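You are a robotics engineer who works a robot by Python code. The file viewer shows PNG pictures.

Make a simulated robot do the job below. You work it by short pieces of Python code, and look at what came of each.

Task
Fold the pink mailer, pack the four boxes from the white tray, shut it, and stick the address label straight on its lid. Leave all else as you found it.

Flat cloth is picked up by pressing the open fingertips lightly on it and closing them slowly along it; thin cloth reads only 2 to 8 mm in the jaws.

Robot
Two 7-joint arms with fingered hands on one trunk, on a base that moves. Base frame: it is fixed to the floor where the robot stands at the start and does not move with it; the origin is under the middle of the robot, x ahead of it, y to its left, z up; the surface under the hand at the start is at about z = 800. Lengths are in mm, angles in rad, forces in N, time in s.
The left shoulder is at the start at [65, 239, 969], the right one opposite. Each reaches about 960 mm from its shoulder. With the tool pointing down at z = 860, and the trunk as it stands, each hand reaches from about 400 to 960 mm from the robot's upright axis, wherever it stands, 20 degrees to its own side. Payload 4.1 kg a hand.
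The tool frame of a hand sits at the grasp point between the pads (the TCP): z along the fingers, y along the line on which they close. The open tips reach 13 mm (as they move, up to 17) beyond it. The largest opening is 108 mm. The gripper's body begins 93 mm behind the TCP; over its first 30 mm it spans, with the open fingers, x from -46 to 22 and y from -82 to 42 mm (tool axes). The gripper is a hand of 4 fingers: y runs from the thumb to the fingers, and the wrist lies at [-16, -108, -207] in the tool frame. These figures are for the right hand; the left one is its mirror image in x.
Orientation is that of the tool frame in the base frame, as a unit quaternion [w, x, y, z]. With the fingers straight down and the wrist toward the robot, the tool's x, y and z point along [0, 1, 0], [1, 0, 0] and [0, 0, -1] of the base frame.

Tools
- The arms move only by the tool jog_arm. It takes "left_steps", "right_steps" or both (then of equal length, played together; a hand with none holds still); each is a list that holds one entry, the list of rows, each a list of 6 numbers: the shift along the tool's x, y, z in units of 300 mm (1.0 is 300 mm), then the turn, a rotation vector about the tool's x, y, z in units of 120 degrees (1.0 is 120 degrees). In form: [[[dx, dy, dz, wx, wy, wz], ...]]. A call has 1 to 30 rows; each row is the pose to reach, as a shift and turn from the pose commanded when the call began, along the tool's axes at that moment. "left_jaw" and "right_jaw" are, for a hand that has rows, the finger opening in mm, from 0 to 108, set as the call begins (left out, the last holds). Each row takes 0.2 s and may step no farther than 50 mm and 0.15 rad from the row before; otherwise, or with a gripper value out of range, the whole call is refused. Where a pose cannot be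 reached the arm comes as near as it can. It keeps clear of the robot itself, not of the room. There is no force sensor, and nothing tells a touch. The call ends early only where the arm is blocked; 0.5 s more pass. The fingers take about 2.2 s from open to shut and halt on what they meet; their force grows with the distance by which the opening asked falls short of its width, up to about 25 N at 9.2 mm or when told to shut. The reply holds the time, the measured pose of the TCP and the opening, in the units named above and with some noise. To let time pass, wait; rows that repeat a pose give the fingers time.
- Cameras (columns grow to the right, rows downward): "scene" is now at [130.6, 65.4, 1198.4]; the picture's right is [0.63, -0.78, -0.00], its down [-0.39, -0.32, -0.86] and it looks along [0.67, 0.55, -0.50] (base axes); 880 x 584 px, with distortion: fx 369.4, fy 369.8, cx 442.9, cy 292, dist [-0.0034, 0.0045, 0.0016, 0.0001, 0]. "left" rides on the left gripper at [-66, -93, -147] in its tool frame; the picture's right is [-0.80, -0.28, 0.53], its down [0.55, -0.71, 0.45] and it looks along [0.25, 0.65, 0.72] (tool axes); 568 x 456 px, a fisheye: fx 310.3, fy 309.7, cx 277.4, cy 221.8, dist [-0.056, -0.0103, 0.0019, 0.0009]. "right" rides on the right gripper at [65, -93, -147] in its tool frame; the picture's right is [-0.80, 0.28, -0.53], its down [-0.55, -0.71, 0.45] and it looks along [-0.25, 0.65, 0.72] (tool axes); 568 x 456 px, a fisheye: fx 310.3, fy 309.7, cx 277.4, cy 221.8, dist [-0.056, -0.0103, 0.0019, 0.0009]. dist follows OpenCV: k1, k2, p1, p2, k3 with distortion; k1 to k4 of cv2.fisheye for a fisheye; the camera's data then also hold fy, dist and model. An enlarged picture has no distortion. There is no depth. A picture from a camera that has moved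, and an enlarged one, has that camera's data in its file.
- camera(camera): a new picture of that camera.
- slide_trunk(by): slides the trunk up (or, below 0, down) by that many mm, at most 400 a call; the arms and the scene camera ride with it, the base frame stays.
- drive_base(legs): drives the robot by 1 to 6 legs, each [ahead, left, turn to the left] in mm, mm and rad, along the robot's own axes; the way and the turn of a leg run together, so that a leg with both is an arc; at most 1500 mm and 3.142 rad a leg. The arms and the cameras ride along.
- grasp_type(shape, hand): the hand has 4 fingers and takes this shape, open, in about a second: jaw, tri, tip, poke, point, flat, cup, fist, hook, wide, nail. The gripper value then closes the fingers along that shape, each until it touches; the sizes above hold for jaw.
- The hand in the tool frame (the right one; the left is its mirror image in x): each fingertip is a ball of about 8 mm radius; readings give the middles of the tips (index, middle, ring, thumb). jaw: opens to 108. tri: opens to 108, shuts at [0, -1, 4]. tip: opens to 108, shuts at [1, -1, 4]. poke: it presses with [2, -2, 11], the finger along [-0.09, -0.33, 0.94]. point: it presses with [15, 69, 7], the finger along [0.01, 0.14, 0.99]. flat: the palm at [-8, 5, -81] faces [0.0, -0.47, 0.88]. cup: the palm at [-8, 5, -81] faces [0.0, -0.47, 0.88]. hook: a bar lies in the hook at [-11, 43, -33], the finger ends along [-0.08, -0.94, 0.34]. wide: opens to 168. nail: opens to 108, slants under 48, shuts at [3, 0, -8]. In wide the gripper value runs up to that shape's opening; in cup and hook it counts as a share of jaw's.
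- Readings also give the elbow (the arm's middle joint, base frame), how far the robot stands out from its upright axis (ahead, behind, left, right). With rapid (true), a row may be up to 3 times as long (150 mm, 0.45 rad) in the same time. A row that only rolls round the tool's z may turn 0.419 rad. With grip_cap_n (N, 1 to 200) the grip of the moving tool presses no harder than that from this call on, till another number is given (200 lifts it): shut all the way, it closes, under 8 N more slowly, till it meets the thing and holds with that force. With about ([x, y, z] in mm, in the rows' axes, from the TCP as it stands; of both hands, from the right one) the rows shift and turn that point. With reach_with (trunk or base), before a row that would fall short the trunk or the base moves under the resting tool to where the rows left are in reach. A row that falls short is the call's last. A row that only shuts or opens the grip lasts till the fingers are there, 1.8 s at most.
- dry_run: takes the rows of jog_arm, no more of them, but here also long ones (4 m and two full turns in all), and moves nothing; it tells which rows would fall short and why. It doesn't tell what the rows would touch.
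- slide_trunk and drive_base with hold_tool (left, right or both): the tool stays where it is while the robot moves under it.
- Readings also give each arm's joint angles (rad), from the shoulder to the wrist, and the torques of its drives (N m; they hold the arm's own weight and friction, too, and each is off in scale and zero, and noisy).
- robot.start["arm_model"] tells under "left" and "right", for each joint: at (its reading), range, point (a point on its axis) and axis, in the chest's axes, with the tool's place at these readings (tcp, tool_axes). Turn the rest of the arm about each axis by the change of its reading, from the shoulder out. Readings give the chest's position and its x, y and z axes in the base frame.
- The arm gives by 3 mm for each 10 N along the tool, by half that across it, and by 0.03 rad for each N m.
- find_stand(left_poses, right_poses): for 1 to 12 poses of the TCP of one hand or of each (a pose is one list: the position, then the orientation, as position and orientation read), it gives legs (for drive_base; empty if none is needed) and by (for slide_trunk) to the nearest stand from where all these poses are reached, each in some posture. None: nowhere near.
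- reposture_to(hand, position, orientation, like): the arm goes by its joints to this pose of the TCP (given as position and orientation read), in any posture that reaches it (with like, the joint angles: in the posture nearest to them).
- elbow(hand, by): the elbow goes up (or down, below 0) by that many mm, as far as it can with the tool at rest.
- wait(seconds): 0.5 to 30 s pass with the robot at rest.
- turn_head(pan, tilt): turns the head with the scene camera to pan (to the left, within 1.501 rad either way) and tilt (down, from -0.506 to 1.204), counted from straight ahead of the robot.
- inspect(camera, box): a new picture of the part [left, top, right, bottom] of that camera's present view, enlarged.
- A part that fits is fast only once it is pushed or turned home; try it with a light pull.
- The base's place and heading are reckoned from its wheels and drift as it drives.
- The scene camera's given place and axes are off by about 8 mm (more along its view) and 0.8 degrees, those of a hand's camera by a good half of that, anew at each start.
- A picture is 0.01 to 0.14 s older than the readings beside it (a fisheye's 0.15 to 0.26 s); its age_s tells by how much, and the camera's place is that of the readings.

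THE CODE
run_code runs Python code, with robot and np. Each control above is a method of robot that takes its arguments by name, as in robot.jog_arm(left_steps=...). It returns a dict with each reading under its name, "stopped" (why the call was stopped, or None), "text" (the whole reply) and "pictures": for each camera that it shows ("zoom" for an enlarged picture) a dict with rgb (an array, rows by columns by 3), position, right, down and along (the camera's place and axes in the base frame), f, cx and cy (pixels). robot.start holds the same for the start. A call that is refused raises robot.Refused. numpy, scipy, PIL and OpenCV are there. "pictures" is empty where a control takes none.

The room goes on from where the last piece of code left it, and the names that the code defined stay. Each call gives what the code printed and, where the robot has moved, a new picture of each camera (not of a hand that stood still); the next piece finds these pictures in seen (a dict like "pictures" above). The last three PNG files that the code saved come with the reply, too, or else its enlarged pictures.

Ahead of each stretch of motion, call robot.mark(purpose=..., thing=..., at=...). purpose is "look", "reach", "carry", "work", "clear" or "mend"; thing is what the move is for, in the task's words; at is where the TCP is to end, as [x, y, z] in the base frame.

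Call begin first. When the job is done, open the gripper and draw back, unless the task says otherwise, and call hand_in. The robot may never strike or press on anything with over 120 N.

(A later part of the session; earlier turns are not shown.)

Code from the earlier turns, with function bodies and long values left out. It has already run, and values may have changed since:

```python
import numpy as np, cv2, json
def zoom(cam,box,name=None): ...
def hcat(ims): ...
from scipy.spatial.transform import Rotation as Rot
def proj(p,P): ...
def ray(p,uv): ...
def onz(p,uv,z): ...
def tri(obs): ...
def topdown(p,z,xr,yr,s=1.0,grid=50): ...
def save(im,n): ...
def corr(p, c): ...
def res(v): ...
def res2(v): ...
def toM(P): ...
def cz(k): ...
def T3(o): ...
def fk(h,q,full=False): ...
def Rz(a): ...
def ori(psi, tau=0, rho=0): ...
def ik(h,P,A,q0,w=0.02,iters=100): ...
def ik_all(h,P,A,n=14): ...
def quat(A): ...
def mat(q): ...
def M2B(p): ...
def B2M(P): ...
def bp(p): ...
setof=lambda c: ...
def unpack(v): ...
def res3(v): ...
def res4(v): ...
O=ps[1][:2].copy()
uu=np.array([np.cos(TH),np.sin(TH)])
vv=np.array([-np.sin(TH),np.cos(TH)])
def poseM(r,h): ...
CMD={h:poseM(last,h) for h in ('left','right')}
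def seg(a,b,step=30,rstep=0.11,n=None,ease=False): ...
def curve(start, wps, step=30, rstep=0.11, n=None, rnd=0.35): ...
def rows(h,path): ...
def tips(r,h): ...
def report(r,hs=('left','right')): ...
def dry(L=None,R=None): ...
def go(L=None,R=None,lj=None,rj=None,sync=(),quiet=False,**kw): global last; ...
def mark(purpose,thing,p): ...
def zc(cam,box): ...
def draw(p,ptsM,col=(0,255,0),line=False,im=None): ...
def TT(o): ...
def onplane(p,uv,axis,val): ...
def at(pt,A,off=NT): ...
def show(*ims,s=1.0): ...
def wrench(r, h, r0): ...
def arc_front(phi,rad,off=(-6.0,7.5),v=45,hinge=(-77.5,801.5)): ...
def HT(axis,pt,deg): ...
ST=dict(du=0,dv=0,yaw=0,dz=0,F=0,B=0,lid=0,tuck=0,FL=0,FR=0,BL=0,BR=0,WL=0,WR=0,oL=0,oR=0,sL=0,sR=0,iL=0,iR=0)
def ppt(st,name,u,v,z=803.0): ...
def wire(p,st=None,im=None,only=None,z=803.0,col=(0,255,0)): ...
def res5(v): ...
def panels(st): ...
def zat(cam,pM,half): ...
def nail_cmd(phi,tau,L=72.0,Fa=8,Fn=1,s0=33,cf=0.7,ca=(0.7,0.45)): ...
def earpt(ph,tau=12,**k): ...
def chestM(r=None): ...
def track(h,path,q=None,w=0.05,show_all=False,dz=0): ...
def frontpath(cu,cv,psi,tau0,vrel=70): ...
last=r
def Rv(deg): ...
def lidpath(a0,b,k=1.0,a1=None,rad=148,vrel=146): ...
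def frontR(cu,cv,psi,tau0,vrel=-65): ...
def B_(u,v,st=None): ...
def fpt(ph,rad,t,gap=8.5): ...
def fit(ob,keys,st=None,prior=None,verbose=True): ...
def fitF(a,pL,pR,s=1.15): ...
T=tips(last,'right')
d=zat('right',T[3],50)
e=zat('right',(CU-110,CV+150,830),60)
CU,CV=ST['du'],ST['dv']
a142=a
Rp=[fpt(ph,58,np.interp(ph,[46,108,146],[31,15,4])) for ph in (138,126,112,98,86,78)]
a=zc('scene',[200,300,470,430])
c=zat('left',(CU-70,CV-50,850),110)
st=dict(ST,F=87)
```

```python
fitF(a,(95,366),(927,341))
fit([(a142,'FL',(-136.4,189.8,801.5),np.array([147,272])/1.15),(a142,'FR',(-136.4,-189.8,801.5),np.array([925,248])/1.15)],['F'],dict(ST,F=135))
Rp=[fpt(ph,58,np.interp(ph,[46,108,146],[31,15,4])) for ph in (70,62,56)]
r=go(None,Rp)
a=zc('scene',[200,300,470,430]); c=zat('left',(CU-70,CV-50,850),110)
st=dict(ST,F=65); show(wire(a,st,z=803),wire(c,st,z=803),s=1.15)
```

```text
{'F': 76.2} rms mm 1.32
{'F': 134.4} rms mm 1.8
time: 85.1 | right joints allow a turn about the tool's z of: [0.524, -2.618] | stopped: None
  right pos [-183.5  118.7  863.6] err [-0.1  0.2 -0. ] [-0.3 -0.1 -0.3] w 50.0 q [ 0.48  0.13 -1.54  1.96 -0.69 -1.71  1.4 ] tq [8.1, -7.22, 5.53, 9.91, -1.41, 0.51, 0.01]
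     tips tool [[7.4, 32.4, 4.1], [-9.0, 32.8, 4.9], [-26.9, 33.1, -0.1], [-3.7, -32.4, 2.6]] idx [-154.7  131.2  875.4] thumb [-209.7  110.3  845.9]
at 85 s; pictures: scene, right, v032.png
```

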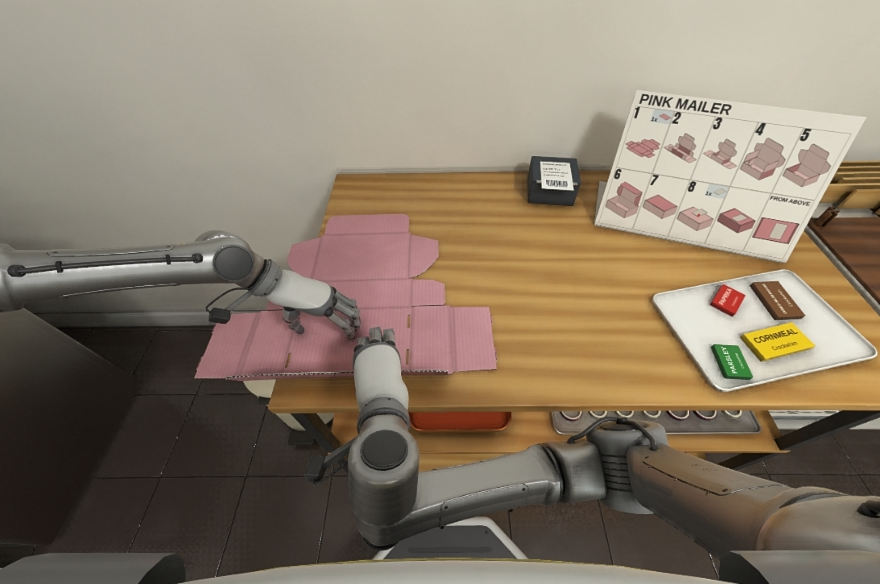

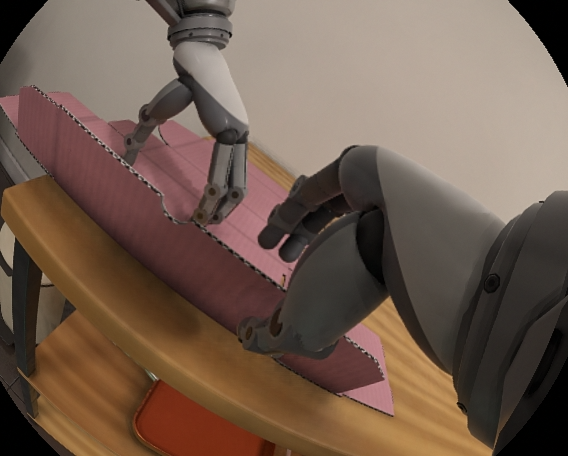

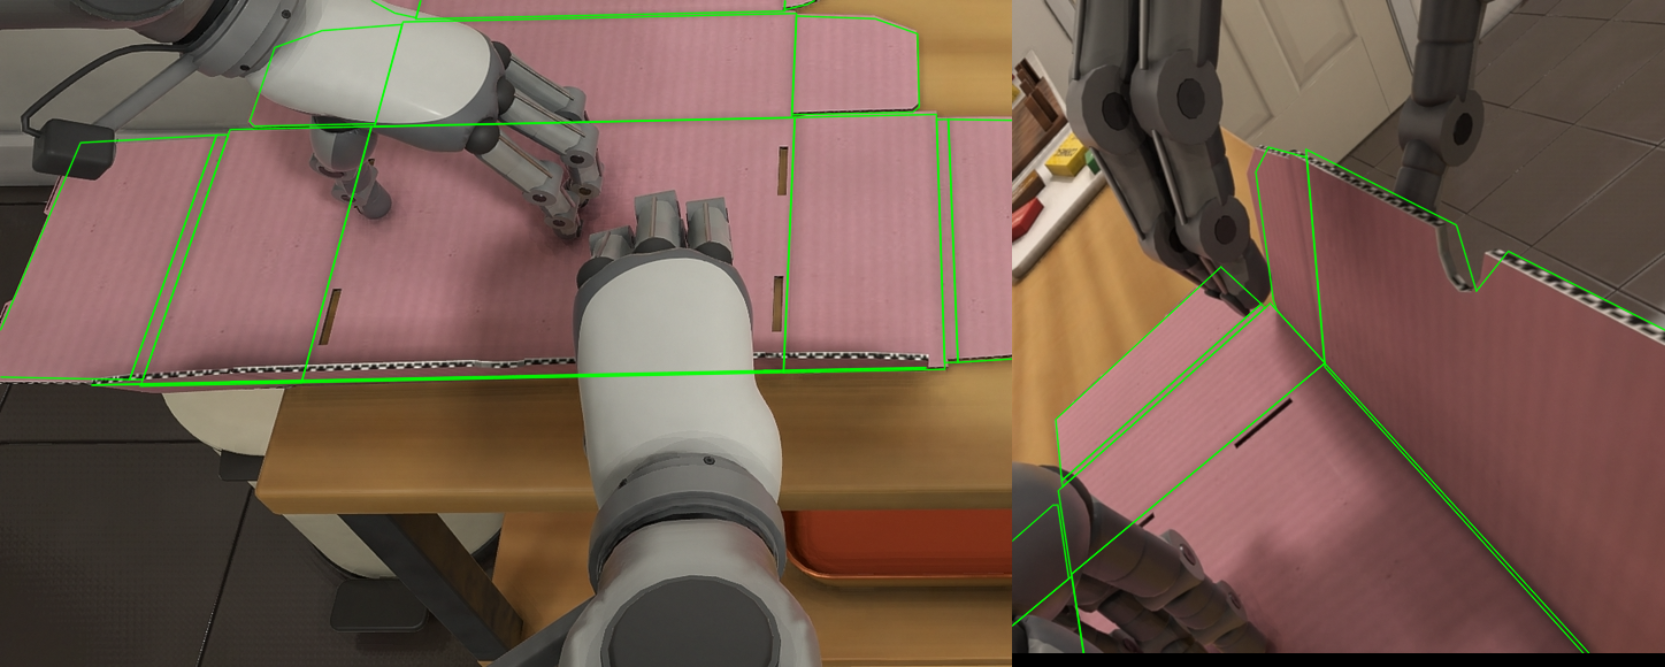

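```python
fitF(a,(92,381),(928,357))
Rp=[fpt(ph,np.interp(ph,[50,110,145],[59,59,57]),np.interp(ph,[46,108,146],[31,15,4])) for ph in (66,80,95,110,123,134,143,150,154)]
mark('work','pink mailer front wall',Rp[-1][0])
r=go(None,Rp)
a=zc('scene',[200,300,470,430]); c=zat('left',(CU-40,CV-20,830),110)
st=dict(ST,F=142); show(wire(a,st,z=803),wire(c,st,z=803),s=1.15)
r=robot.wait(seconds=6); last=r; report(r)
a2=zc('scene',[200,300,470,430]); c2=zat('left',(CU-40,CV-20,830),110)
show(a2['rgb'],c2['rgb'],s=1.15)
```

```text
{'F': 69.3} rms mm 1.23
time: 87.4 | right joints allow a turn about the tool's z of: [0.524, -4.538] | stopped: None
  right pos [-94.4 122.5 845.6] err [-3.2  3.1  5.7] [-0.3  0.9 -0. ] w 53.8 q [ 0.6   0.07 -1.16  1.84 -0.08 -1.69  1.17] tq [10.36, 0.29, 5.69, 1.26, -0.8, -0.13, -0.16]
     tips tool [[7.4, 32.4, 4.1], [-9.0, 32.8, 4.9], [-26.9, 33.1, -0.1], [-4.0, -37.3, 2.1]] idx [-63.6 135.4 843.2] thumb [-130.3  112.1  841.5]
time: 93.4 | stopped: None
  left pos [-79.4 240.3 813.6] err [ 2.3 -2.   6.6] [ 0.1 -0.7  0.2] w 88.1 q [ 0.98  1.21 -1.42  1.96  1.83 -0.64 -0.92] tq [12.42, 10.37, 3.38, 2.18, 0.01, -0.91, 0.18]
     tips tool [[-8.5, 52.4, 5.3], [10.9, 52.2, 4.1], [27.1, 53.7, 0.3], [6.4, -54.0, 2.3]] idx [-87.6 187.8 809. ] thumb [-73.1 294.2 810.6]
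  right pos [-94.1 121.4 847.4] err [-3.   2.   7.5] [-0.4  1.1  0.1] w 49.0 q [ 0.6   0.07 -1.16  1.84 -0.07 -1.69  1.17] tq [11.0, -1.69, 6.22, 2.52, -1.25, 1.2, 0.11]
     tips tool [[7.4, 32.4, 4.1], [-9.0, 32.8, 4.9], [-26.9, 33.1, -0.1], [-2.7, -33.1, 2.8]] idx [-63.3 134.4 844.9] thumb [-126.1  113.   843. ]
at 93 s; pictures: scene, right, v033.png, v034.png
```

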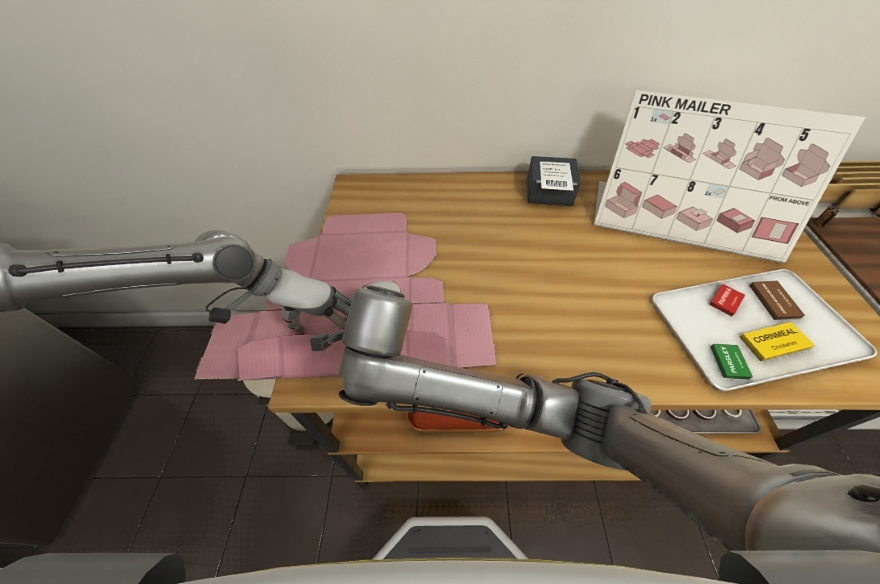

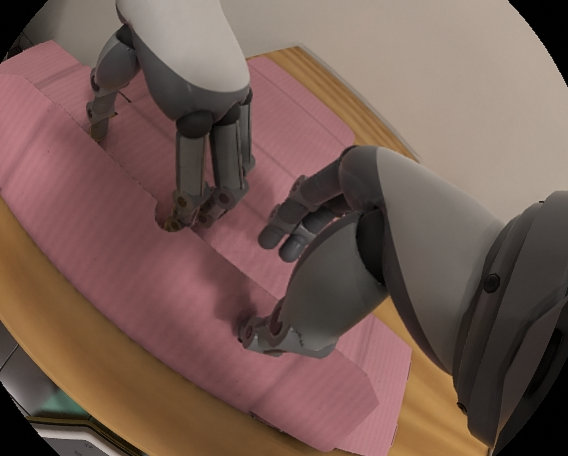

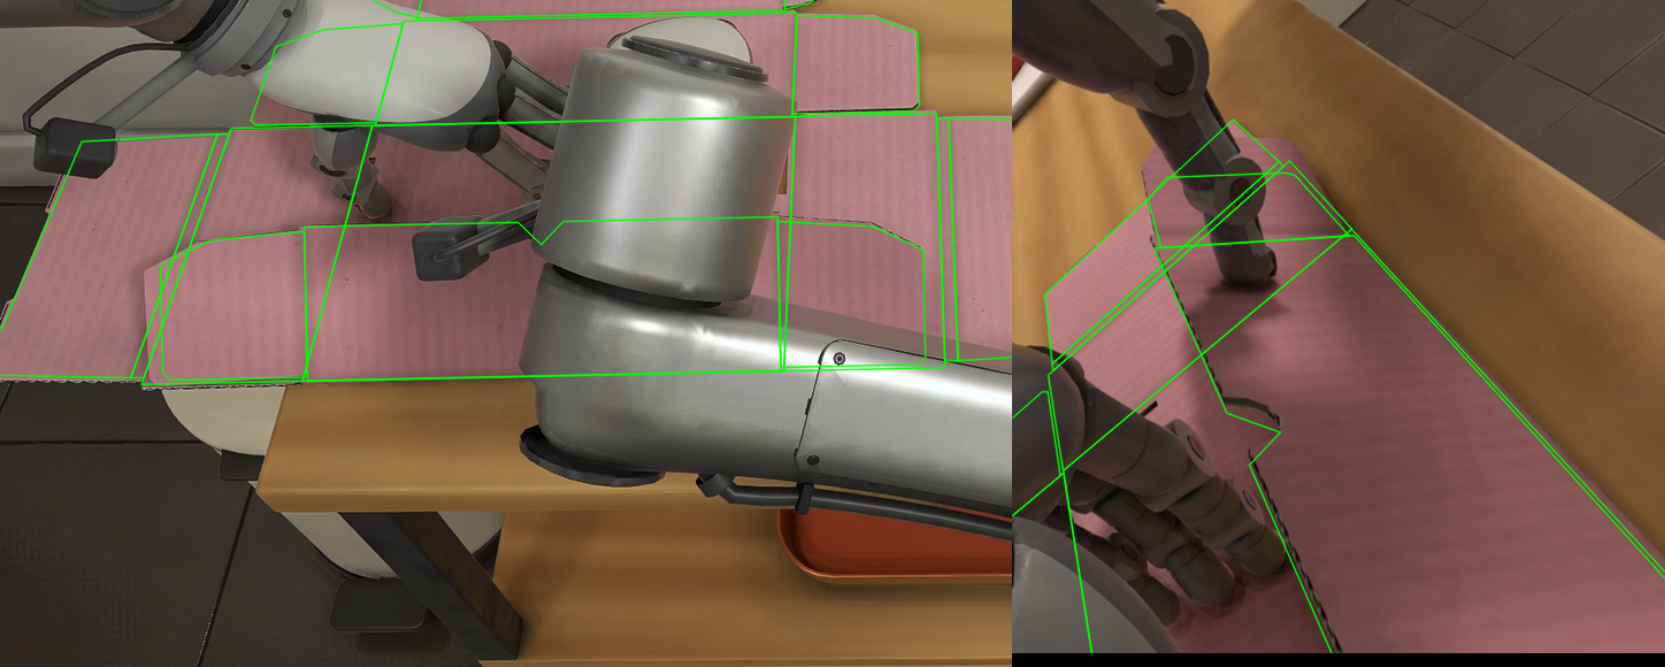

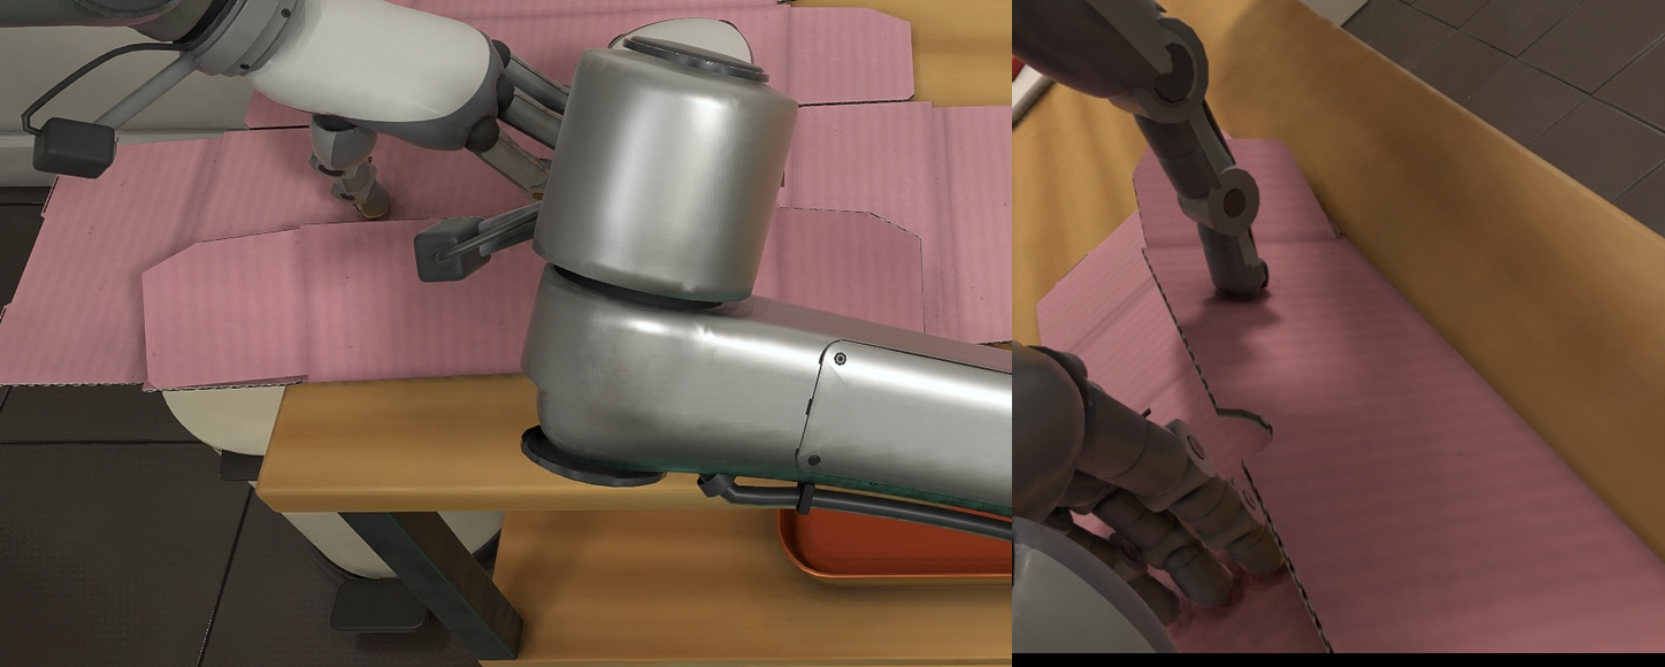

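```python
Rp=[fpt(ph,58,np.interp(ph,[46,108,146],[31,15,4])) for ph in (146,136,122,106,90,76,64)]
r=go(None,Rp)
a=zc('scene',[190,270,510,430]); c=zat('left',(CU-70,CV-50,850),110)
st=dict(ST,F=75); show(wire(a,st,z=803),wire(c,st,z=803),s=1.15)
```

```text
time: 95.2 | right joints allow a turn about the tool's z of: [0.524, -2.618] | stopped: None
  right pos [-175.6  120.   868.5] err [0.7 1.4 0.8] [-0.3  0.  -0.3] w 49.8 q [ 0.49  0.13 -1.51  1.97 -0.63 -1.72  1.37] tq [8.84, -7.54, 5.19, 9.71, -1.4, 0.59, 0.1]
     tips tool [[7.4, 32.4, 4.1], [-9.0, 32.8, 4.9], [-26.9, 33.1, -0.1], [-2.7, -33.1, 2.8]] idx [-146.4  132.6  879.1] thumb [-203.2  112.4  851.3]
at 95 s; pictures: scene, right, v035.png
```

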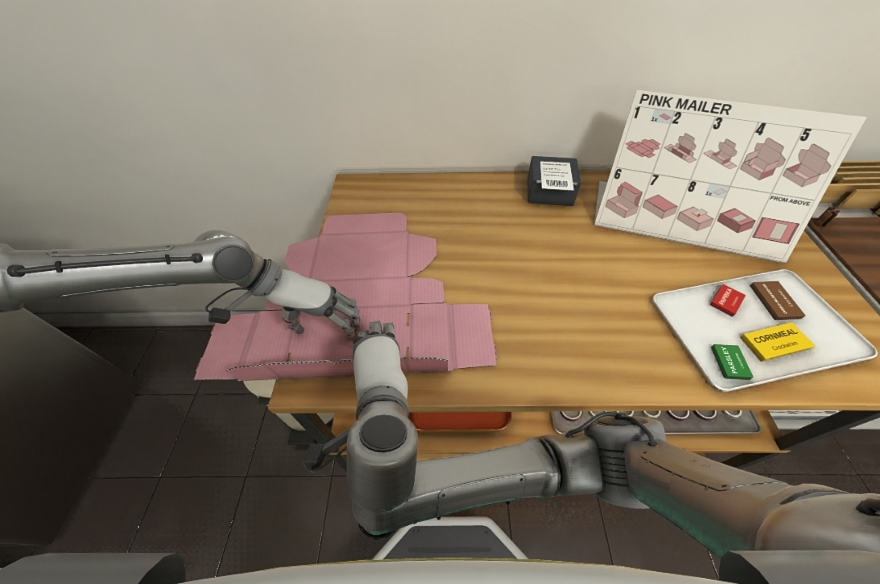

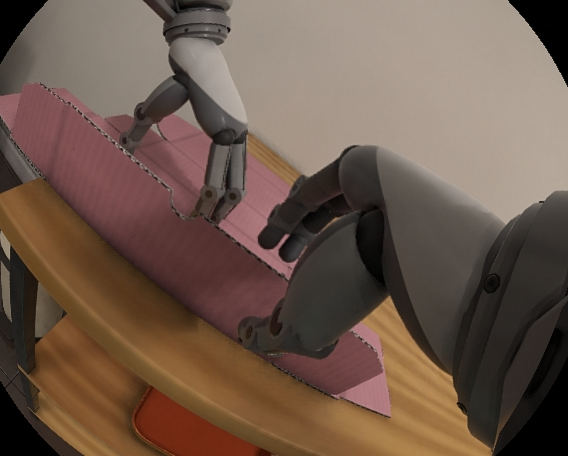

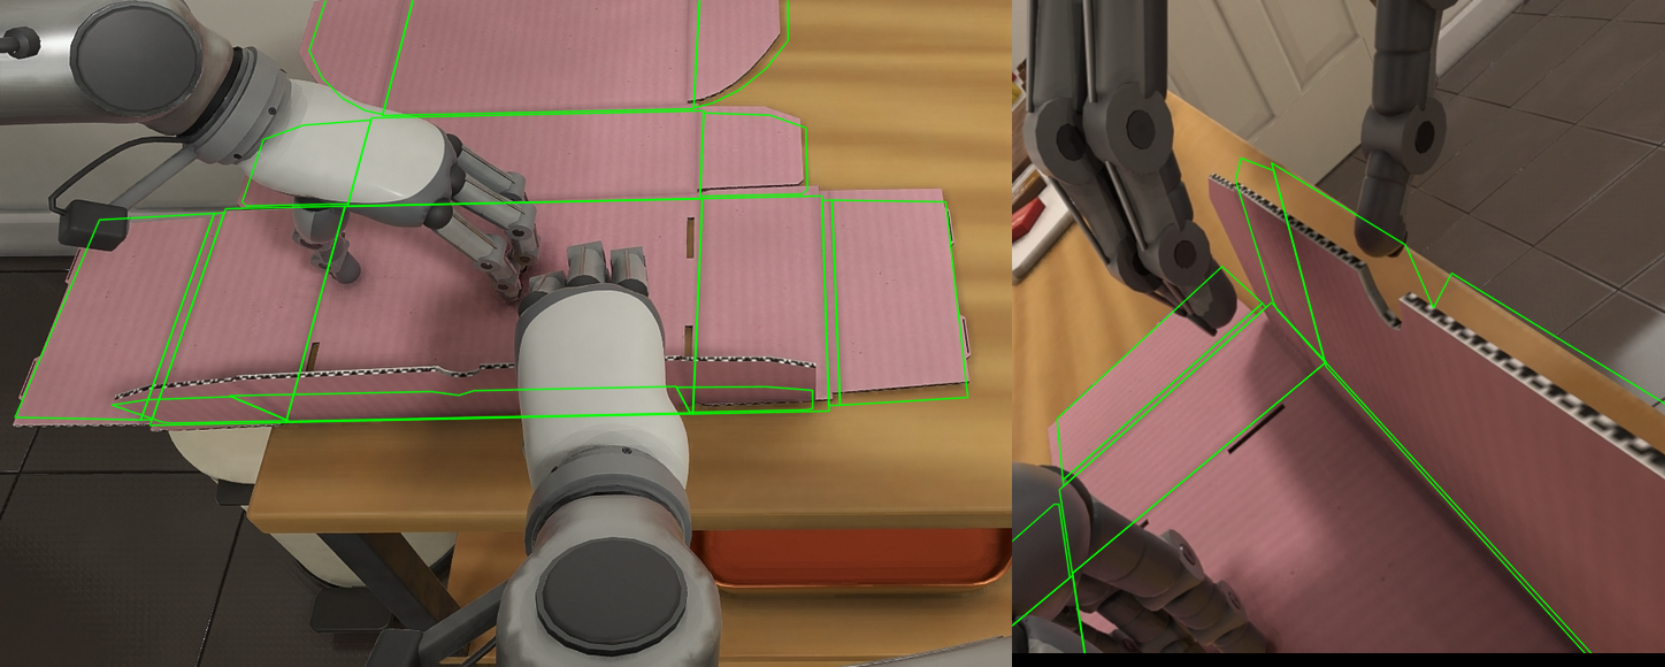

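```python
s_=1.15; P_=lambda x,y:np.array([x,y])/s_
ob=[(a,'iL',(-70.7,281.5),P_(14,423)),(a,'iR',(70.7,-281.5),P_(941,189)),(a,'iR',(-70.7,-281.5),P_(967,382)),(a,'oR',(77.6,-199.4),P_(818,186)),(a,'oL',(-77.6,199.4),P_(151,427)),(a,'base',(40.5,-114.3),P_(690.5,238)),(a,'BR',(136.4,-189.8),P_(801,117)),
(a,'F',(-154.3,11.3,801.5),P_(437,368)),(a,'F',(-154.3,-11.3,801.5),P_(481,366)),(a,'F',(-154.3,117.8,801.5),P_(236,378)),(a,'FL',(-136.4,189.8,801.5),P_(115,397)),(a,'FR',(-136.4,-189.8,801.5),P_(815,365))]
ST=fit(ob,['du','dv','yaw','F','FL','FR'],dict(ST,F=82))
```

```text
{'du': -89.8, 'dv': 191.0, 'yaw': 2.1, 'F': 83.2, 'FL': -1.4, 'FR': -0.3} rms mm 0.45
at 95 s; pictures: none, as the robot has not moved
```

```python
CU,CV=ST['du'],ST['dv']
def toolgrid(p,h,x0,ys,zs,im=None,r=None):
    pt,A=poseM(r or last,h); im=p['rgb'].copy() if im is None else im
    for y in ys: im=draw(p,[pt+A@[x0,y,z] for z in zs],im=im,line=True,col=(0,255,0) if y else (255,255,0))
    for z in zs: im=draw(p,[pt+A@[x0,y,z] for y in ys],im=im,line=True,col=(0,255,0) if z else (255,255,0))
    return im
def rectify(p,h,x0,s=3.0):
    pt,A=poseM(last,h); Y,Zz=np.meshgrid(np.arange(-170,100,1/s),np.arange(-260,30,1/s))
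    X=pt+np.stack([np.full(Y.size,x0),Y.ravel(),Zz.ravel()],-1)@A.T
    W=np.c_[O+X[:,:1]*uu+X[:,1:2]*vv,X[:,2]]; uv=proj(p,W).reshape(Y.shape+(2,)).astype(np.float32)
    im=cv2.remap(p['rgb'],uv[...,0],uv[...,1],cv2.INTER_CUBIC).copy()
    for y in range(-160,100,20):
        for z in range(-260,30,20): cv2.circle(im,(int((y+170)*s),int((z+260)*s)),2,(0,255,0) if y and z else (255,255,0),-1)
        cv2.putText(im,str(y),(int((y+170)*s)-14,860),0,0.4,(0,0,255),1)
    for z in range(-240,30,20): cv2.putText(im,str(z),(0,int((z+260)*s)+4),0,0.4,(0,0,255),1)
    return im
a=zc('right',[60,0,300,240]); b=zc('left',[230,0,480,200])
show(rectify(a,'left',-12),rectify(b,'right',12))
```

```text
at 95 s; pictures: v036.png
```

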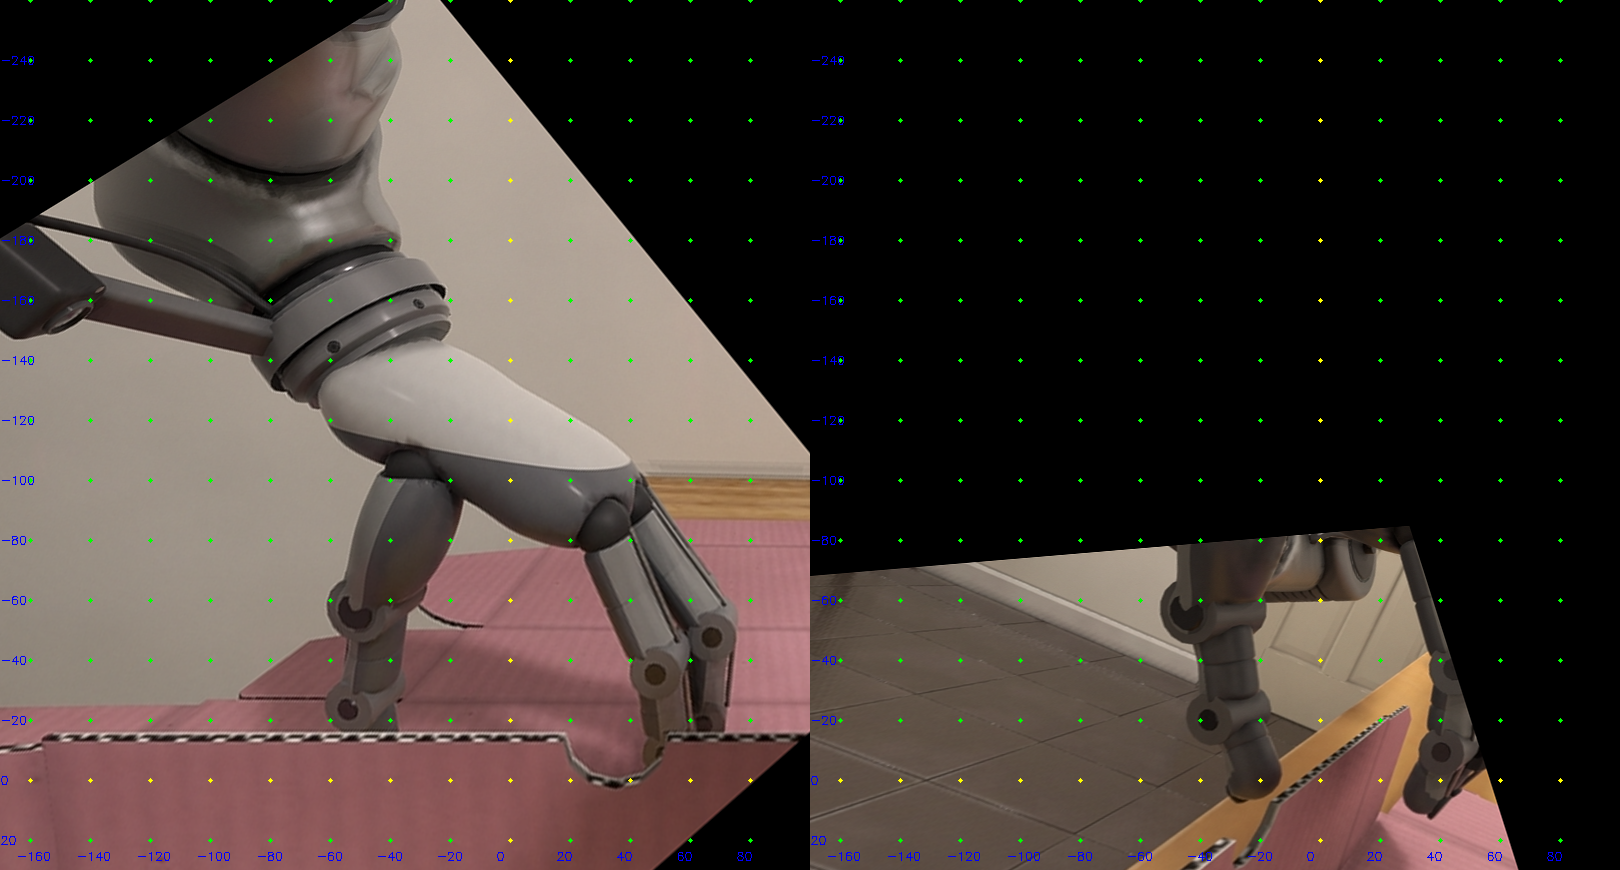

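```python
def hand_model(h,w):
    I=lambda ys:float(np.interp(w,[0,50,90,108],ys)); g=w/2+8; S=[]
    def cap(n,a,b,ra,rb,k=4):
        for t in np.linspace(0,1,k): S.append((n,np.array(a)*(1-t)+np.array(b)*t,ra*(1-t)+rb*t))
    for n,x,mcp,pip,dip,tz in (('index',9,(12,28,-85),(I([35,47,52,54]),-37),(I([24,44,55,61]),-12),4),('middle',-10,(-10,30,-88),(I([46,57,64,66]),-46),(I([28,49,62,66]),-16),4),('ring',-28,(-31,26,-88),(I([42,53,60,62]),-47),(I([27,48,60,65]),-19),0)):
        P=(x,*pip); D=(x,*dip); cap(n,mcp,P,11,10,5); cap(n,P,D,10,9,3); cap(n+'tip',D,(x,g,tz),9,7.3,3)
    tx=I([1,-3.5,-6,-7]); M=(tx*0.5,I([-28,-40,-50,-55]),-57); IP=(tx*0.8,I([-22,-37,-54,-60]),-21)
    cap('thenar',(2,-33,-103),(1,I([-30,-37,-42,-45]),-80),14,17,3); cap('thenar',(1,I([-30,-37,-42,-45]),-80),M,17,13,3); cap('thumb',M,IP,13,11,4); cap('thumbtip',IP,(tx,-g,3),11,7.3,4)
    for x in (8,-10,-32): cap('palm',(x,22,-94),(-12+(x+12)*0.6,-42,-128),14,20,6)
    cap('wrist',(-14,-52,-148),(-16,-75,-178),37,44,3); cap('wrist',(-16,-75,-178),(-16,-108,-207),44,58,3)
    cap('cam',(20,-70,-150),(68,-98,-155),9,9,4); S.append(('cam',np.array([70,-104,-160.]),24))
    n=[s[0] for s in S]; C=np.array([s[1] for s in S]); R=np.array([s[2] for s in S])
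    if h=='left': C=C*[-1,1,1]
    return n,C,R
def hand_at(h,pose,w):
    n,C,R=hand_model(h,w); return n,np.array(pose[0])+C@pose[1].T,R
def pdist(X,H,q):
    Y=(np.c_[X,np.ones(len(X))]@np.linalg.inv(H).T)[:,:3]; cn=np.array(q,np.float32).reshape(-1,1,2)
    d=np.array([max(0,-cv2.pointPolygonTest(cn,(float(y[0]),float(y[1])),True)) for y in Y])
    return np.hypot(d,Y[:,2]-801.5)-1.5
def clear(h,pose,w,st=None,thr=12,other=None,skip=(),table=True):
    n,X,R=hand_at(h,pose,w); out={}
    for name,(H,q) in panels(st or ST).items():
        if name in skip: continue
        d=pdist(X,H,q)-R; i=int(np.argmin(d))
        if d[i]<thr: out[name]=f'{n[i]} {d[i]:.0f}'
    if table:
        dz=np.sqrt(np.maximum(0,-228-X[:,0])**2+np.maximum(0,X[:,1]-318)**2+np.maximum(0,X[:,2]-800)**2)-R; i=int(np.argmin(dz))
        if dz[i]<thr: out['table']=f'{n[i]} {dz[i]:.0f}'
    if other:
        n2,X2,R2=hand_at('left' if h=='right' else 'right',other[0],other[1]); D=np.linalg.norm(X[:,None]-X2[None],axis=2)-R[:,None]-R2[None]; i,j=np.unravel_index(np.argmin(D),D.shape)
        if D[i,j]<thr+15: out['HAND']=f'{n[i]}-{n2[j]} {D[i,j]:.0f}'
    return out
def drawhand(p,h,pose,w,im,col=(0,200,255)):
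    n,X,R=hand_at(h,pose,w)
    for x,r_ in zip(X,R):
        W=M2B(x); d=np.linalg.norm(W-p['position']); u,v=proj(p,W)[0]
        if (W-p['position'])@p['along']>30 and abs(u)<4000 and abs(v)<4000:
            e=np.cross(W-p['position'],p['down']); e/=np.linalg.norm(e); rr=np.linalg.norm(proj(p,W+e*r_)[0]-[u,v])
            cv2.circle(im,(int(u),int(v)),int(rr),col,1,cv2.LINE_AA)
    return im
def vcam(pos,look,f=900,size=(640,560)):
    P=M2B(pos); al=M2B(look)-P; al/=np.linalg.norm(al); rt=np.cross(al,[0,0,1.0]); rt/=np.linalg.norm(rt)
    return dict(position=P,along=al,right=rt,down=np.cross(al,rt),f=f,cx=size[0]/2,cy=size[1]/2,rgb=np.full((size[1],size[0],3),30,np.uint8))
s=zc('scene',[190,240,490,500]); im=drawhand(s,'left',poseM(last,'left'),88,s['rgb'].copy()); im=drawhand(s,'right',poseM(last,'right'),50,im)
show(im,drawhand(a,'left',poseM(last,'left'),88,a['rgb'].copy()),s=1.15)
```

```text
at 95 s; pictures: v037.png
```

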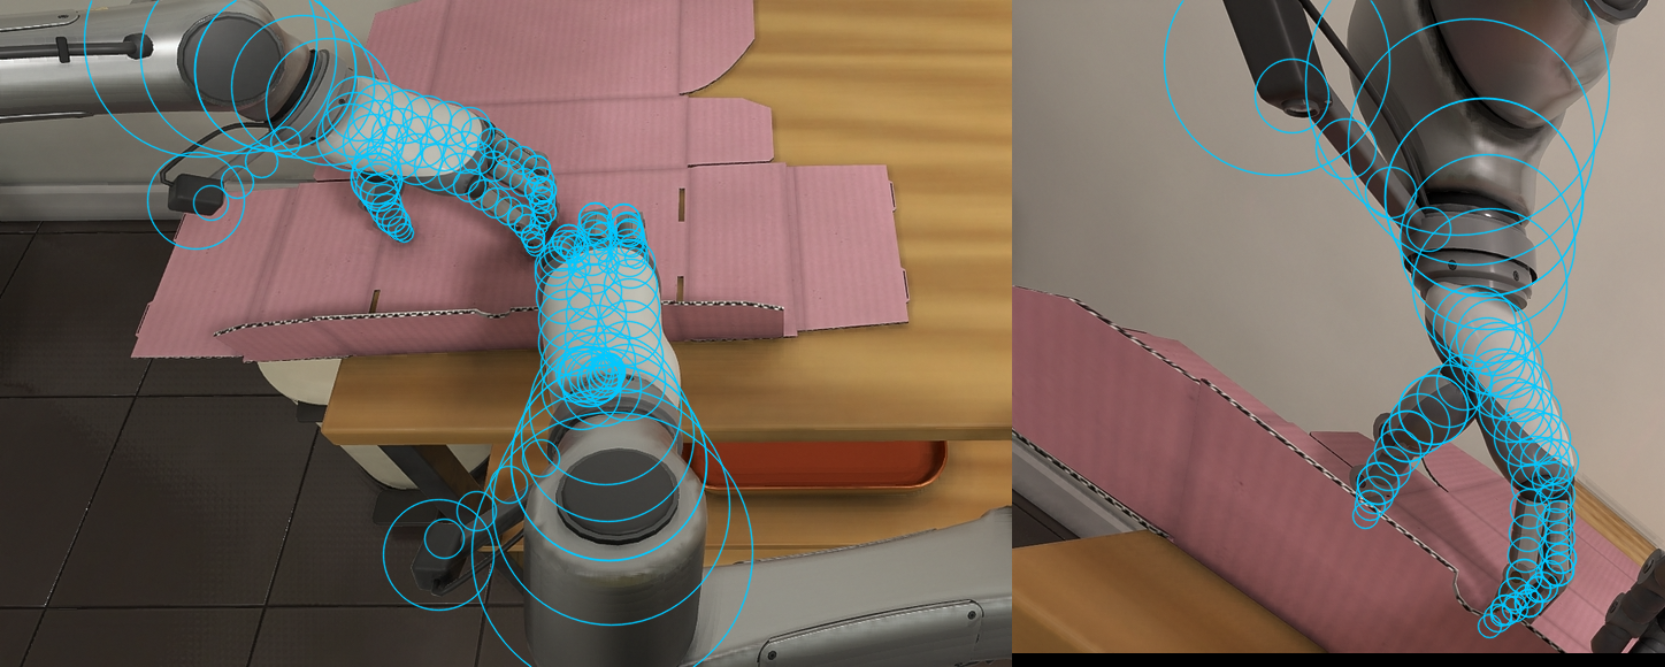

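```python
_hm=hand_model
def hand_model(h,w):
    n,C,R=_hm(h,w); R=R.copy()
    for i,k in enumerate(n):
        if k=='wrist': R[i]=np.interp(R[i],[37,44,58],[32,38,48])
        if k=='cam' and R[i]>20: R[i]=19
    return n,C,R
def bx(pose,st=None):
    st=st or ST; Rb=Rz(np.radians(st['yaw'])); return (Rb@np.array(pose[0],float)+[st['du'],st['dv'],0],Rb@pose[1])
def frame(z,y):
    z=np.array(z,float); z/=np.linalg.norm(z); y=np.array(y,float); y=y-(y@z)*z; y/=np.linalg.norm(y); return np.stack([np.cross(y,z),y,z],1)
def press(h,w,A,pt,nrm,ref,parts=('indextip','middletip','ringtip'),gap=1.5):
    # pose with tool point ref over pt, shifted along nrm until the nearest of parts touches the plane from the -nrm side
    n,C,R=hand_model(h,w); k=[i for i,s in enumerate(n) if s in parts]; p=np.array(pt,float)-A@ref
    d=np.max((p+C[k]@A.T-pt)@nrm+R[k]+gap); return (p-d*np.array(nrm),A)
WL_=56
def lidpose(ph):
    roll=np.interp(ph,[0,10,60,95,135],[0,3,48,80,98]); a=np.radians(np.interp(ph,[0,90],[18,0])); b=np.radians(np.interp(ph,[0,90,135],[22,27,32]))
    A=frame([np.sin(a)*np.cos(b),-np.cos(a)*np.cos(b),-np.sin(b)],[np.sin(np.radians(roll)),0,-np.cos(np.radians(roll))])
    t=np.radians(ph); rad=np.interp(ph,[8,60,100],[135,112,100]); vr=np.interp(ph,[8,30,70],[140,132,120])
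    return bx(press('left',WL_,A,np.array([77.3+rad*np.cos(t),vr,801.5+rad*np.sin(t)]),np.array([-np.sin(t),0,np.cos(t)]),np.array([28,WL_/2+8,0])))
FR100=np.array([0,58,4.0])
pinR=bx(at((-28,22,811),ori(8,8),FR100)); print(pinR[0].round(1),clear('right',pinR,100,thr=25))
for ph in (-3,5,15,30,50,70,90,110,122,130,135):
    p=lidpose(ph); st=dict(ST,B=max(ph,0)); print(ph,p[0].round(0),clear('left',p,WL_,st,other=(pinR,100)),'R:',clear('right',pinR,100,dict(st,lid=12),thr=10,skip=('base','F'),table=False))
p0=lidpose(-3); pre=(p0[0]-62*p0[1][:,2]*[1,1,0]+[0,0,-3],p0[1])
Lapp=curve(CMD['left'],[((-72,262,885),ori(-88,10)),((0,400,915),frame([0.1,-0.62,-0.78],[1,-0.25,0])),((95,425,880),frame([0.25,-0.8,-0.5],[0.45,0,-0.9])),pre],step=34,rstep=0.13)
print(len(Lapp))
for p in Lapp[::2]+[Lapp[-1]]: print(p[0].round(0),clear('left',p,70,thr=15))
q=track('left',Lapp); track('left',[lidpose(ph) for ph in range(-3,136,8)],q)
dry(Lapp)
```

```text
[-175.6  201.8  806.9] {'base': 'indextip 1', 'F': 'index 10', 'table': 'thumbtip -5'}
-3 [148. 336. 819.] {'WL': 'index 5'} R: {}
5 [148. 334. 839.] {'WL': 'index -0'} R: {}
15 [138. 328. 864.] {'WL': 'index -2'} R: {}
30 [111. 316. 897.] {'WL': 'index -9'} R: {}
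50 [ 64. 303. 926.] {'lid': 'middletip 7', 'WL': 'index -8'} R: {}
70 [ 13. 295. 939.] {'lid': 'ringtip 4', 'WL': 'index -11'} R: {}
90 [-36. 297. 936.] {'lid': 'middletip 4', 'WL': 'palm -6'} R: {}
110 [-77. 297. 924.] {'lid': 'ringtip 4', 'WL': 'ringtip -1'} R: {}
122 [-99. 297. 914.] {'lid': 'ringtip 4', 'WL': 'ringtip -1'} R: {}
130 [-112.  297.  905.] {'lid': 'ringtip 4', 'WL': 'thenar -7'} R: {'tuck': 'wrist 4'}
135 [-120.  298.  898.] {'lid': 'ringtip 4', 'WL': 'thenar -14'} R: {'lid': 'palm -2', 'tuck': 'wrist -19'}
35
[-80. 247. 824.] {'base': 'thumbtip 9', 'table': 'thumbtip 12'}
[-75. 257. 863.] {}
[-65. 276. 887.] {}
[-54. 296. 892.] {}
[-43. 317. 897.] {}
[-32. 339. 902.] {}
[-20. 362. 907.] {}
[ -6. 384. 910.] {}
[  9. 398. 910.] {}
[ 25. 406. 906.] {}
[ 41. 411. 900.] {}
[ 57. 415. 894.] {}
[ 72. 419. 888.] {}
[ 87. 421. 880.] {}
[100. 418. 868.] {}
[110. 408. 850.] {}
[120. 398. 831.] {}
[128. 390. 816.] {}
[128. 390. 816.] {}
max err 0.0 min margin 0.57 end q [ 0.7   0.81 -0.51  1.02  1.5  -1.29  1.93] elbow [-272.  474. 1062.]
max err 0.0 min margin 0.38 end q [-0.21  1.02 -0.09  2.13  1.68 -0.55  0.35] elbow [-561.  562. 1037.]
Traceback (most recent call last):
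  File "code59", line 32, in <module>
    dry(Lapp)
    ~~~^^^^^^
  File "code22", line 44, in dry
    print(robot.dry_run(**kw)['text'])
          ~~~~~~~~~~~~~^^^^^^
Refused: the rows must be a list of 1 to 30 entries
at 95 s; pictures: none, as the robot has not moved
```

```python
from scipy.optimize import minimize
def lidpose2(ph,x,w=WL_):
    roll,a,b,rad,vr=x; a,b,roll=np.radians([a,b,roll])
    A=frame([np.sin(a)*np.cos(b),-np.cos(a)*np.cos(b),-np.sin(b)],[np.sin(roll),0,-np.cos(roll)]); t=np.radians(ph)
    return bx(press('left',w,A,np.array([77.3+rad*np.cos(t),vr,801.5+rad*np.sin(t)]),np.array([-np.sin(t),0,np.cos(t)]),np.array([28,w/2+8,0])))
def pen(h,pose,w,st,want=6,tipparts=('indextip','middletip','ringtip'),contact=('lid','WL','B','BL'),names=None):
    n,X,R=hand_at(h,pose,w); tip=np.array([k in tipparts for k in n]); c=0
    for name,(H,q) in panels(st).items():
        if names and name not in names: continue
        d=pdist(X,H,q)-R
        if name in contact: d=d[~tip]
        c+=np.sum(np.maximum(0,want-d)**2)
    dz=np.sqrt(np.maximum(0,-228-X[:,0])**2+np.maximum(0,X[:,1]-318)**2+np.maximum(0,X[:,2]-800)**2)-R
    return c+np.sum(np.maximum(0,want-dz)**2)
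KF={}; prev=None
for ph in (-3,12,30,50,70,90,110,122,134):
    nom=np.array([np.interp(ph,[0,10,60,95,135],[0,5,52,85,105]),np.interp(ph,[0,90],[15,0]),np.interp(ph,[0,90,135],[15,20,25]),np.interp(ph,[8,60,100],[135,112,100]),np.interp(ph,[8,30,70],[141,133,122])])
    st=dict(ST,B=max(ph,0)); sg=np.array([12,10,8,8,4])
    f=lambda x: pen('left',lidpose2(ph,x),WL_,st,names=('lid','WL','B','BL','F','FL','oL','iL','base'))+np.sum(((x-nom)/sg)**2)*3+(0 if prev is None else np.sum(((x-nom-prev)/sg)**2)*3)
    s=minimize(f,nom+(0 if prev is None else prev),method='Powell',options=dict(maxfev=260,xtol=0.3,ftol=0.01)); prev=s.x-nom; KF[ph]=s.x
    print(ph,s.x.round(0),clear('left',lidpose2(ph,s.x),WL_,st,thr=9))
FR108=np.array([0,61.3,4.0])
pinR=bx(at((-31,22,811),ori(6,7),FR108)); print(pinR[0].round(1),clear('right',pinR,108,thr=25),clear('right',pinR,108,dict(ST,B=130,lid=12),thr=25))
```

```text
-3 [  0.  15.  15. 135. 141.] {'WL': 'ringtip 8'}
12 [  3.  13.  13. 132. 140.] {'WL': 'ringtip -0'}
30 [ 14.   9.  10. 125. 134.] {'WL': 'ringtip -0'}
50 [ 29.   3.  11. 116. 129.] {'WL': 'ringtip -0'}
70 [ 49.  -2.  13. 109. 123.] {'lid': 'ringtip 6', 'WL': 'ringtip -0'}
90 [ 74.  -3.  17. 103. 122.] {'lid': 'middletip 4', 'WL': 'ringtip -1'}
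110 [ 89.  -1.  21. 100. 122.] {'lid': 'middletip 5', 'WL': 'ringtip -1'}
122 [ 97.  -1.  23. 100. 122.] {'lid': 'middletip 5', 'WL': 'ringtip -1'}
134 [106.   0.  24. 100. 122.] {'lid': 'ringtip 6', 'WL': 'ringtip -1'}
[-182.3  203.3  807.5] {'base': 'indextip 1', 'F': 'index 8', 'table': 'indextip 4'} {'base': 'indextip 1', 'F': 'index 8', 'lid': 'palm 17', 'tuck': 'wrist 7', 'table': 'indextip 4'}
at 95 s; pictures: none, as the robot has not moved
```

```python
from scipy.interpolate import PchipInterpolator
KI=PchipInterpolator(list(KF),np.array(list(KF.values())),extrapolate=True)
LP=lambda ph: lidpose2(ph,KI(np.clip(ph,-3,134)))
p0=LP(-3); pre=(p0[0]-58*p0[1][:,2]*[1,1,0]+[0,0,-3],p0[1])
Lapp=curve(CMD['left'],[((-72,262,885),ori(-88,10)),((0,400,912),frame([0.1,-0.62,-0.78],[1,-0.25,0])),((98,420,872),frame([0.22,-0.85,-0.42],[0.45,0,-0.9])),pre],n=30)
print(max(np.linalg.norm(Rot.from_matrix(a[1].T@b[1]).as_rotvec()) for a,b in zip(Lapp[:-1],Lapp[1:])))
for p in Lapp[-8:]: print(p[0].round(0),clear('left',p,60,thr=15))
pinR=bx(at((-31,22,803),ori(6,7),FR108))
Rp=[CMD['right']]*6+curve(CMD['right'],[((-178,170,872),ori(9,14)),(pinR[0]+[0,0,45],pinR[1]),(pinR[0]+[0,0,14],pinR[1])],n=11)
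Rp+=seg(Rp[-1],pinR,n=4)
for i,p in enumerate(Rp): 
    c=clear('right',p,108,thr=4,other=(Lapp[i],70))
    if c: print(i,p[0].round(0),c)
dry(Lapp,(Rp+[Rp[-1]]*30)[:30])
```

```text
0.14900959778239453
[ 87. 417. 875.] {}
[ 95. 416. 870.] {}
[102. 415. 862.] {}
[109. 411. 853.] {}
[115. 405. 843.] {}
[120. 401. 833.] {}
[125. 396. 824.] {}
[130. 393. 817.] {}
17 [-182.  203.  810.] {'base': 'indextip 3'}
18 [-182.  203.  806.] {'base': 'indextip -0', 'table': 'indextip 3'}
19 [-182.  203.  803.] {'base': 'indextip -4', 'table': 'indextip -1'}
20 [-182.  203.  799.] {'base': 'indextip -7', 'F': 'index 2', 'table': 'indextip -4'}
left hand would fall short: row 27, 28, 29, 30 (row 27: the arm is stretched; short by 11.0 mm and 4.538 rad; another posture of the arm reaches the last pose; with reach_with the robot looks for a place from which the rows are in reach)
left fingertips at the last pose, as now bent (base frame): [[488.0, 912.0, 765.0], [472.0, 900.0, 765.0], [457.0, 891.0, 765.0], [493.0, 884.0, 868.0]]
right fingertips at the last pose, as now bent (base frame): [[303.0, 622.0, 799.0], [313.0, 608.0, 800.0], [322.0, 593.0, 804.0], [255.0, 578.0, 793.0]]
at 95 s; pictures: scene
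```

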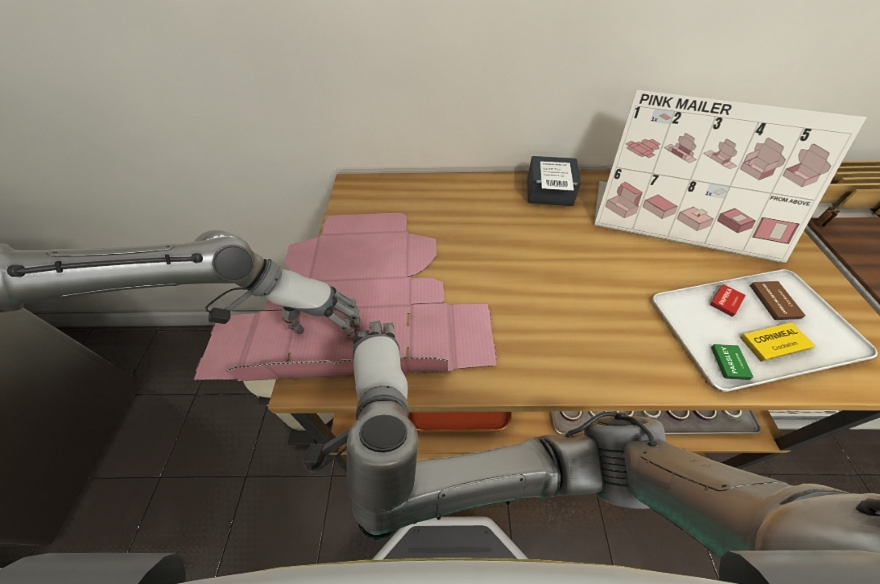

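```python
def rows(h,path):
    p0,A0=CMD[h]; out=[]; prev=np.zeros(3)
    for p,A in path:
        rv=Rot.from_matrix(A0.T@A).as_rotvec(); n=np.linalg.norm(rv)
        if n>1e-6:
            alt=rv*(1-2*np.pi/n)
            if np.linalg.norm(alt-prev)<np.linalg.norm(rv-prev): rv=alt
        prev=rv; out.append([float(x) for x in np.r_[A0.T@(np.array(p)-p0)/300,rv/np.radians(120)]])
    return out
def dry(L=None,R=None,quiet=False):
    kw={}
    if L and R:
        n=max(len(L),len(R)); L=L+[L[-1]]*(n-len(L)); R=R+[R[-1]]*(n-len(R))
    sub=lambda P: P if len(P)<=30 else [P[i] for i in np.round(np.linspace(0,len(P)-1,30)).astype(int)]
    if L: kw['left_steps']=[rows('left',sub(L))]
    if R: kw['right_steps']=[rows('right',sub(R))]
    t=robot.dry_run(**kw)['text']; print(t.split('\n')[0] if 'every row' in t else t); return 'every row' in t
Lapp=curve(CMD['left'],[((-72,262,885),ori(-88,10)),((0,400,912),frame([0.1,-0.62,-0.78],[1,-0.25,0])),((98,420,872),frame([0.22,-0.85,-0.42],[0.45,0,-0.9])),pre],n=33)
if dry(Lapp,Rp):
    mark('reach','pink mailer lid',pre[0])
    r=go(Lapp[:21],Rp,lj=WL_,rj=108)
    r=go(Lapp[21:])
    a=zc('scene',[170,190,510,440]); c=zat('left',tips(last,'left')[1],130); show(wire(a,z=803),wire(c,z=803),s=1.15)
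    print(tips(last,'left').round(1))
```

```text
every row is in reach
time: 100.2 | left joints allow a turn about the tool's z of: [1.571, -2.094] | right joints allow a turn about the tool's z of: [0.349, -2.269] | stopped: None
  left pos [ 53.  409.7 892.6] err [ 1.  -0.9  1.8] [-0.  -0.1 -0.1] w 56.2 q [ 1.21  1.4  -1.74  1.62  2.46 -0.2   0.55] tq [23.59, 11.51, 12.37, -1.96, -0.53, 0.83, 0.3]
     tips tool [[-9.0, 35.5, 4.3], [10.3, 36.6, 5.0], [27.5, 34.9, -0.3], [3.5, -36.0, 4.0]] idx [ 88.5 414.9 883.8] thumb [ 20.7 395.  900.5]
  right pos [-182.6  204.2  806.2] err [-0.3  0.9  6.7] [ 0.1 -1.7  0. ] w 104.7 q [ 0.83 -0.03 -1.64  1.74 -0.01 -1.76  1.76] tq [8.96, -1.05, 5.17, 2.8, 0.74, 0.01, -0.05]
     tips tool [[9.5, 62.6, 3.8], [-9.9, 62.3, 3.8], [-28.5, 61.4, 1.0], [-7.4, -61.6, 2.6]] idx [-122.1  222.4  811.9] thumb [-241.4  188.3  794.4]
time: 103.1 | left joints allow a turn about the tool's z of: [1.92, -0.175] | stopped: None
  left pos [131.2 391.5 815.5] err [ 1.6 -1.  -1. ] [-0.  -0.1  0. ] w 56.2 q [ 1.03  0.92 -1.39  0.77  2.44 -1.04  1.52] tq [30.18, 15.75, 9.43, -1.44, -0.28, 0.19, 0.3]
     tips tool [[-9.0, 35.5, 4.3], [10.3, 36.6, 5.0], [27.5, 34.9, -0.3], [3.5, -36.0, 4.0]] idx [138.4 398.9 780.1] thumb [131.7 377.9 849.2]
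[[138.4 398.9 780.1]
 [120.  392.9 778.8]
 [102.2 392.3 781.8]
 [131.7 377.9 849.2]]
at 103 s; pictures: scene, right, left, v038.png
```

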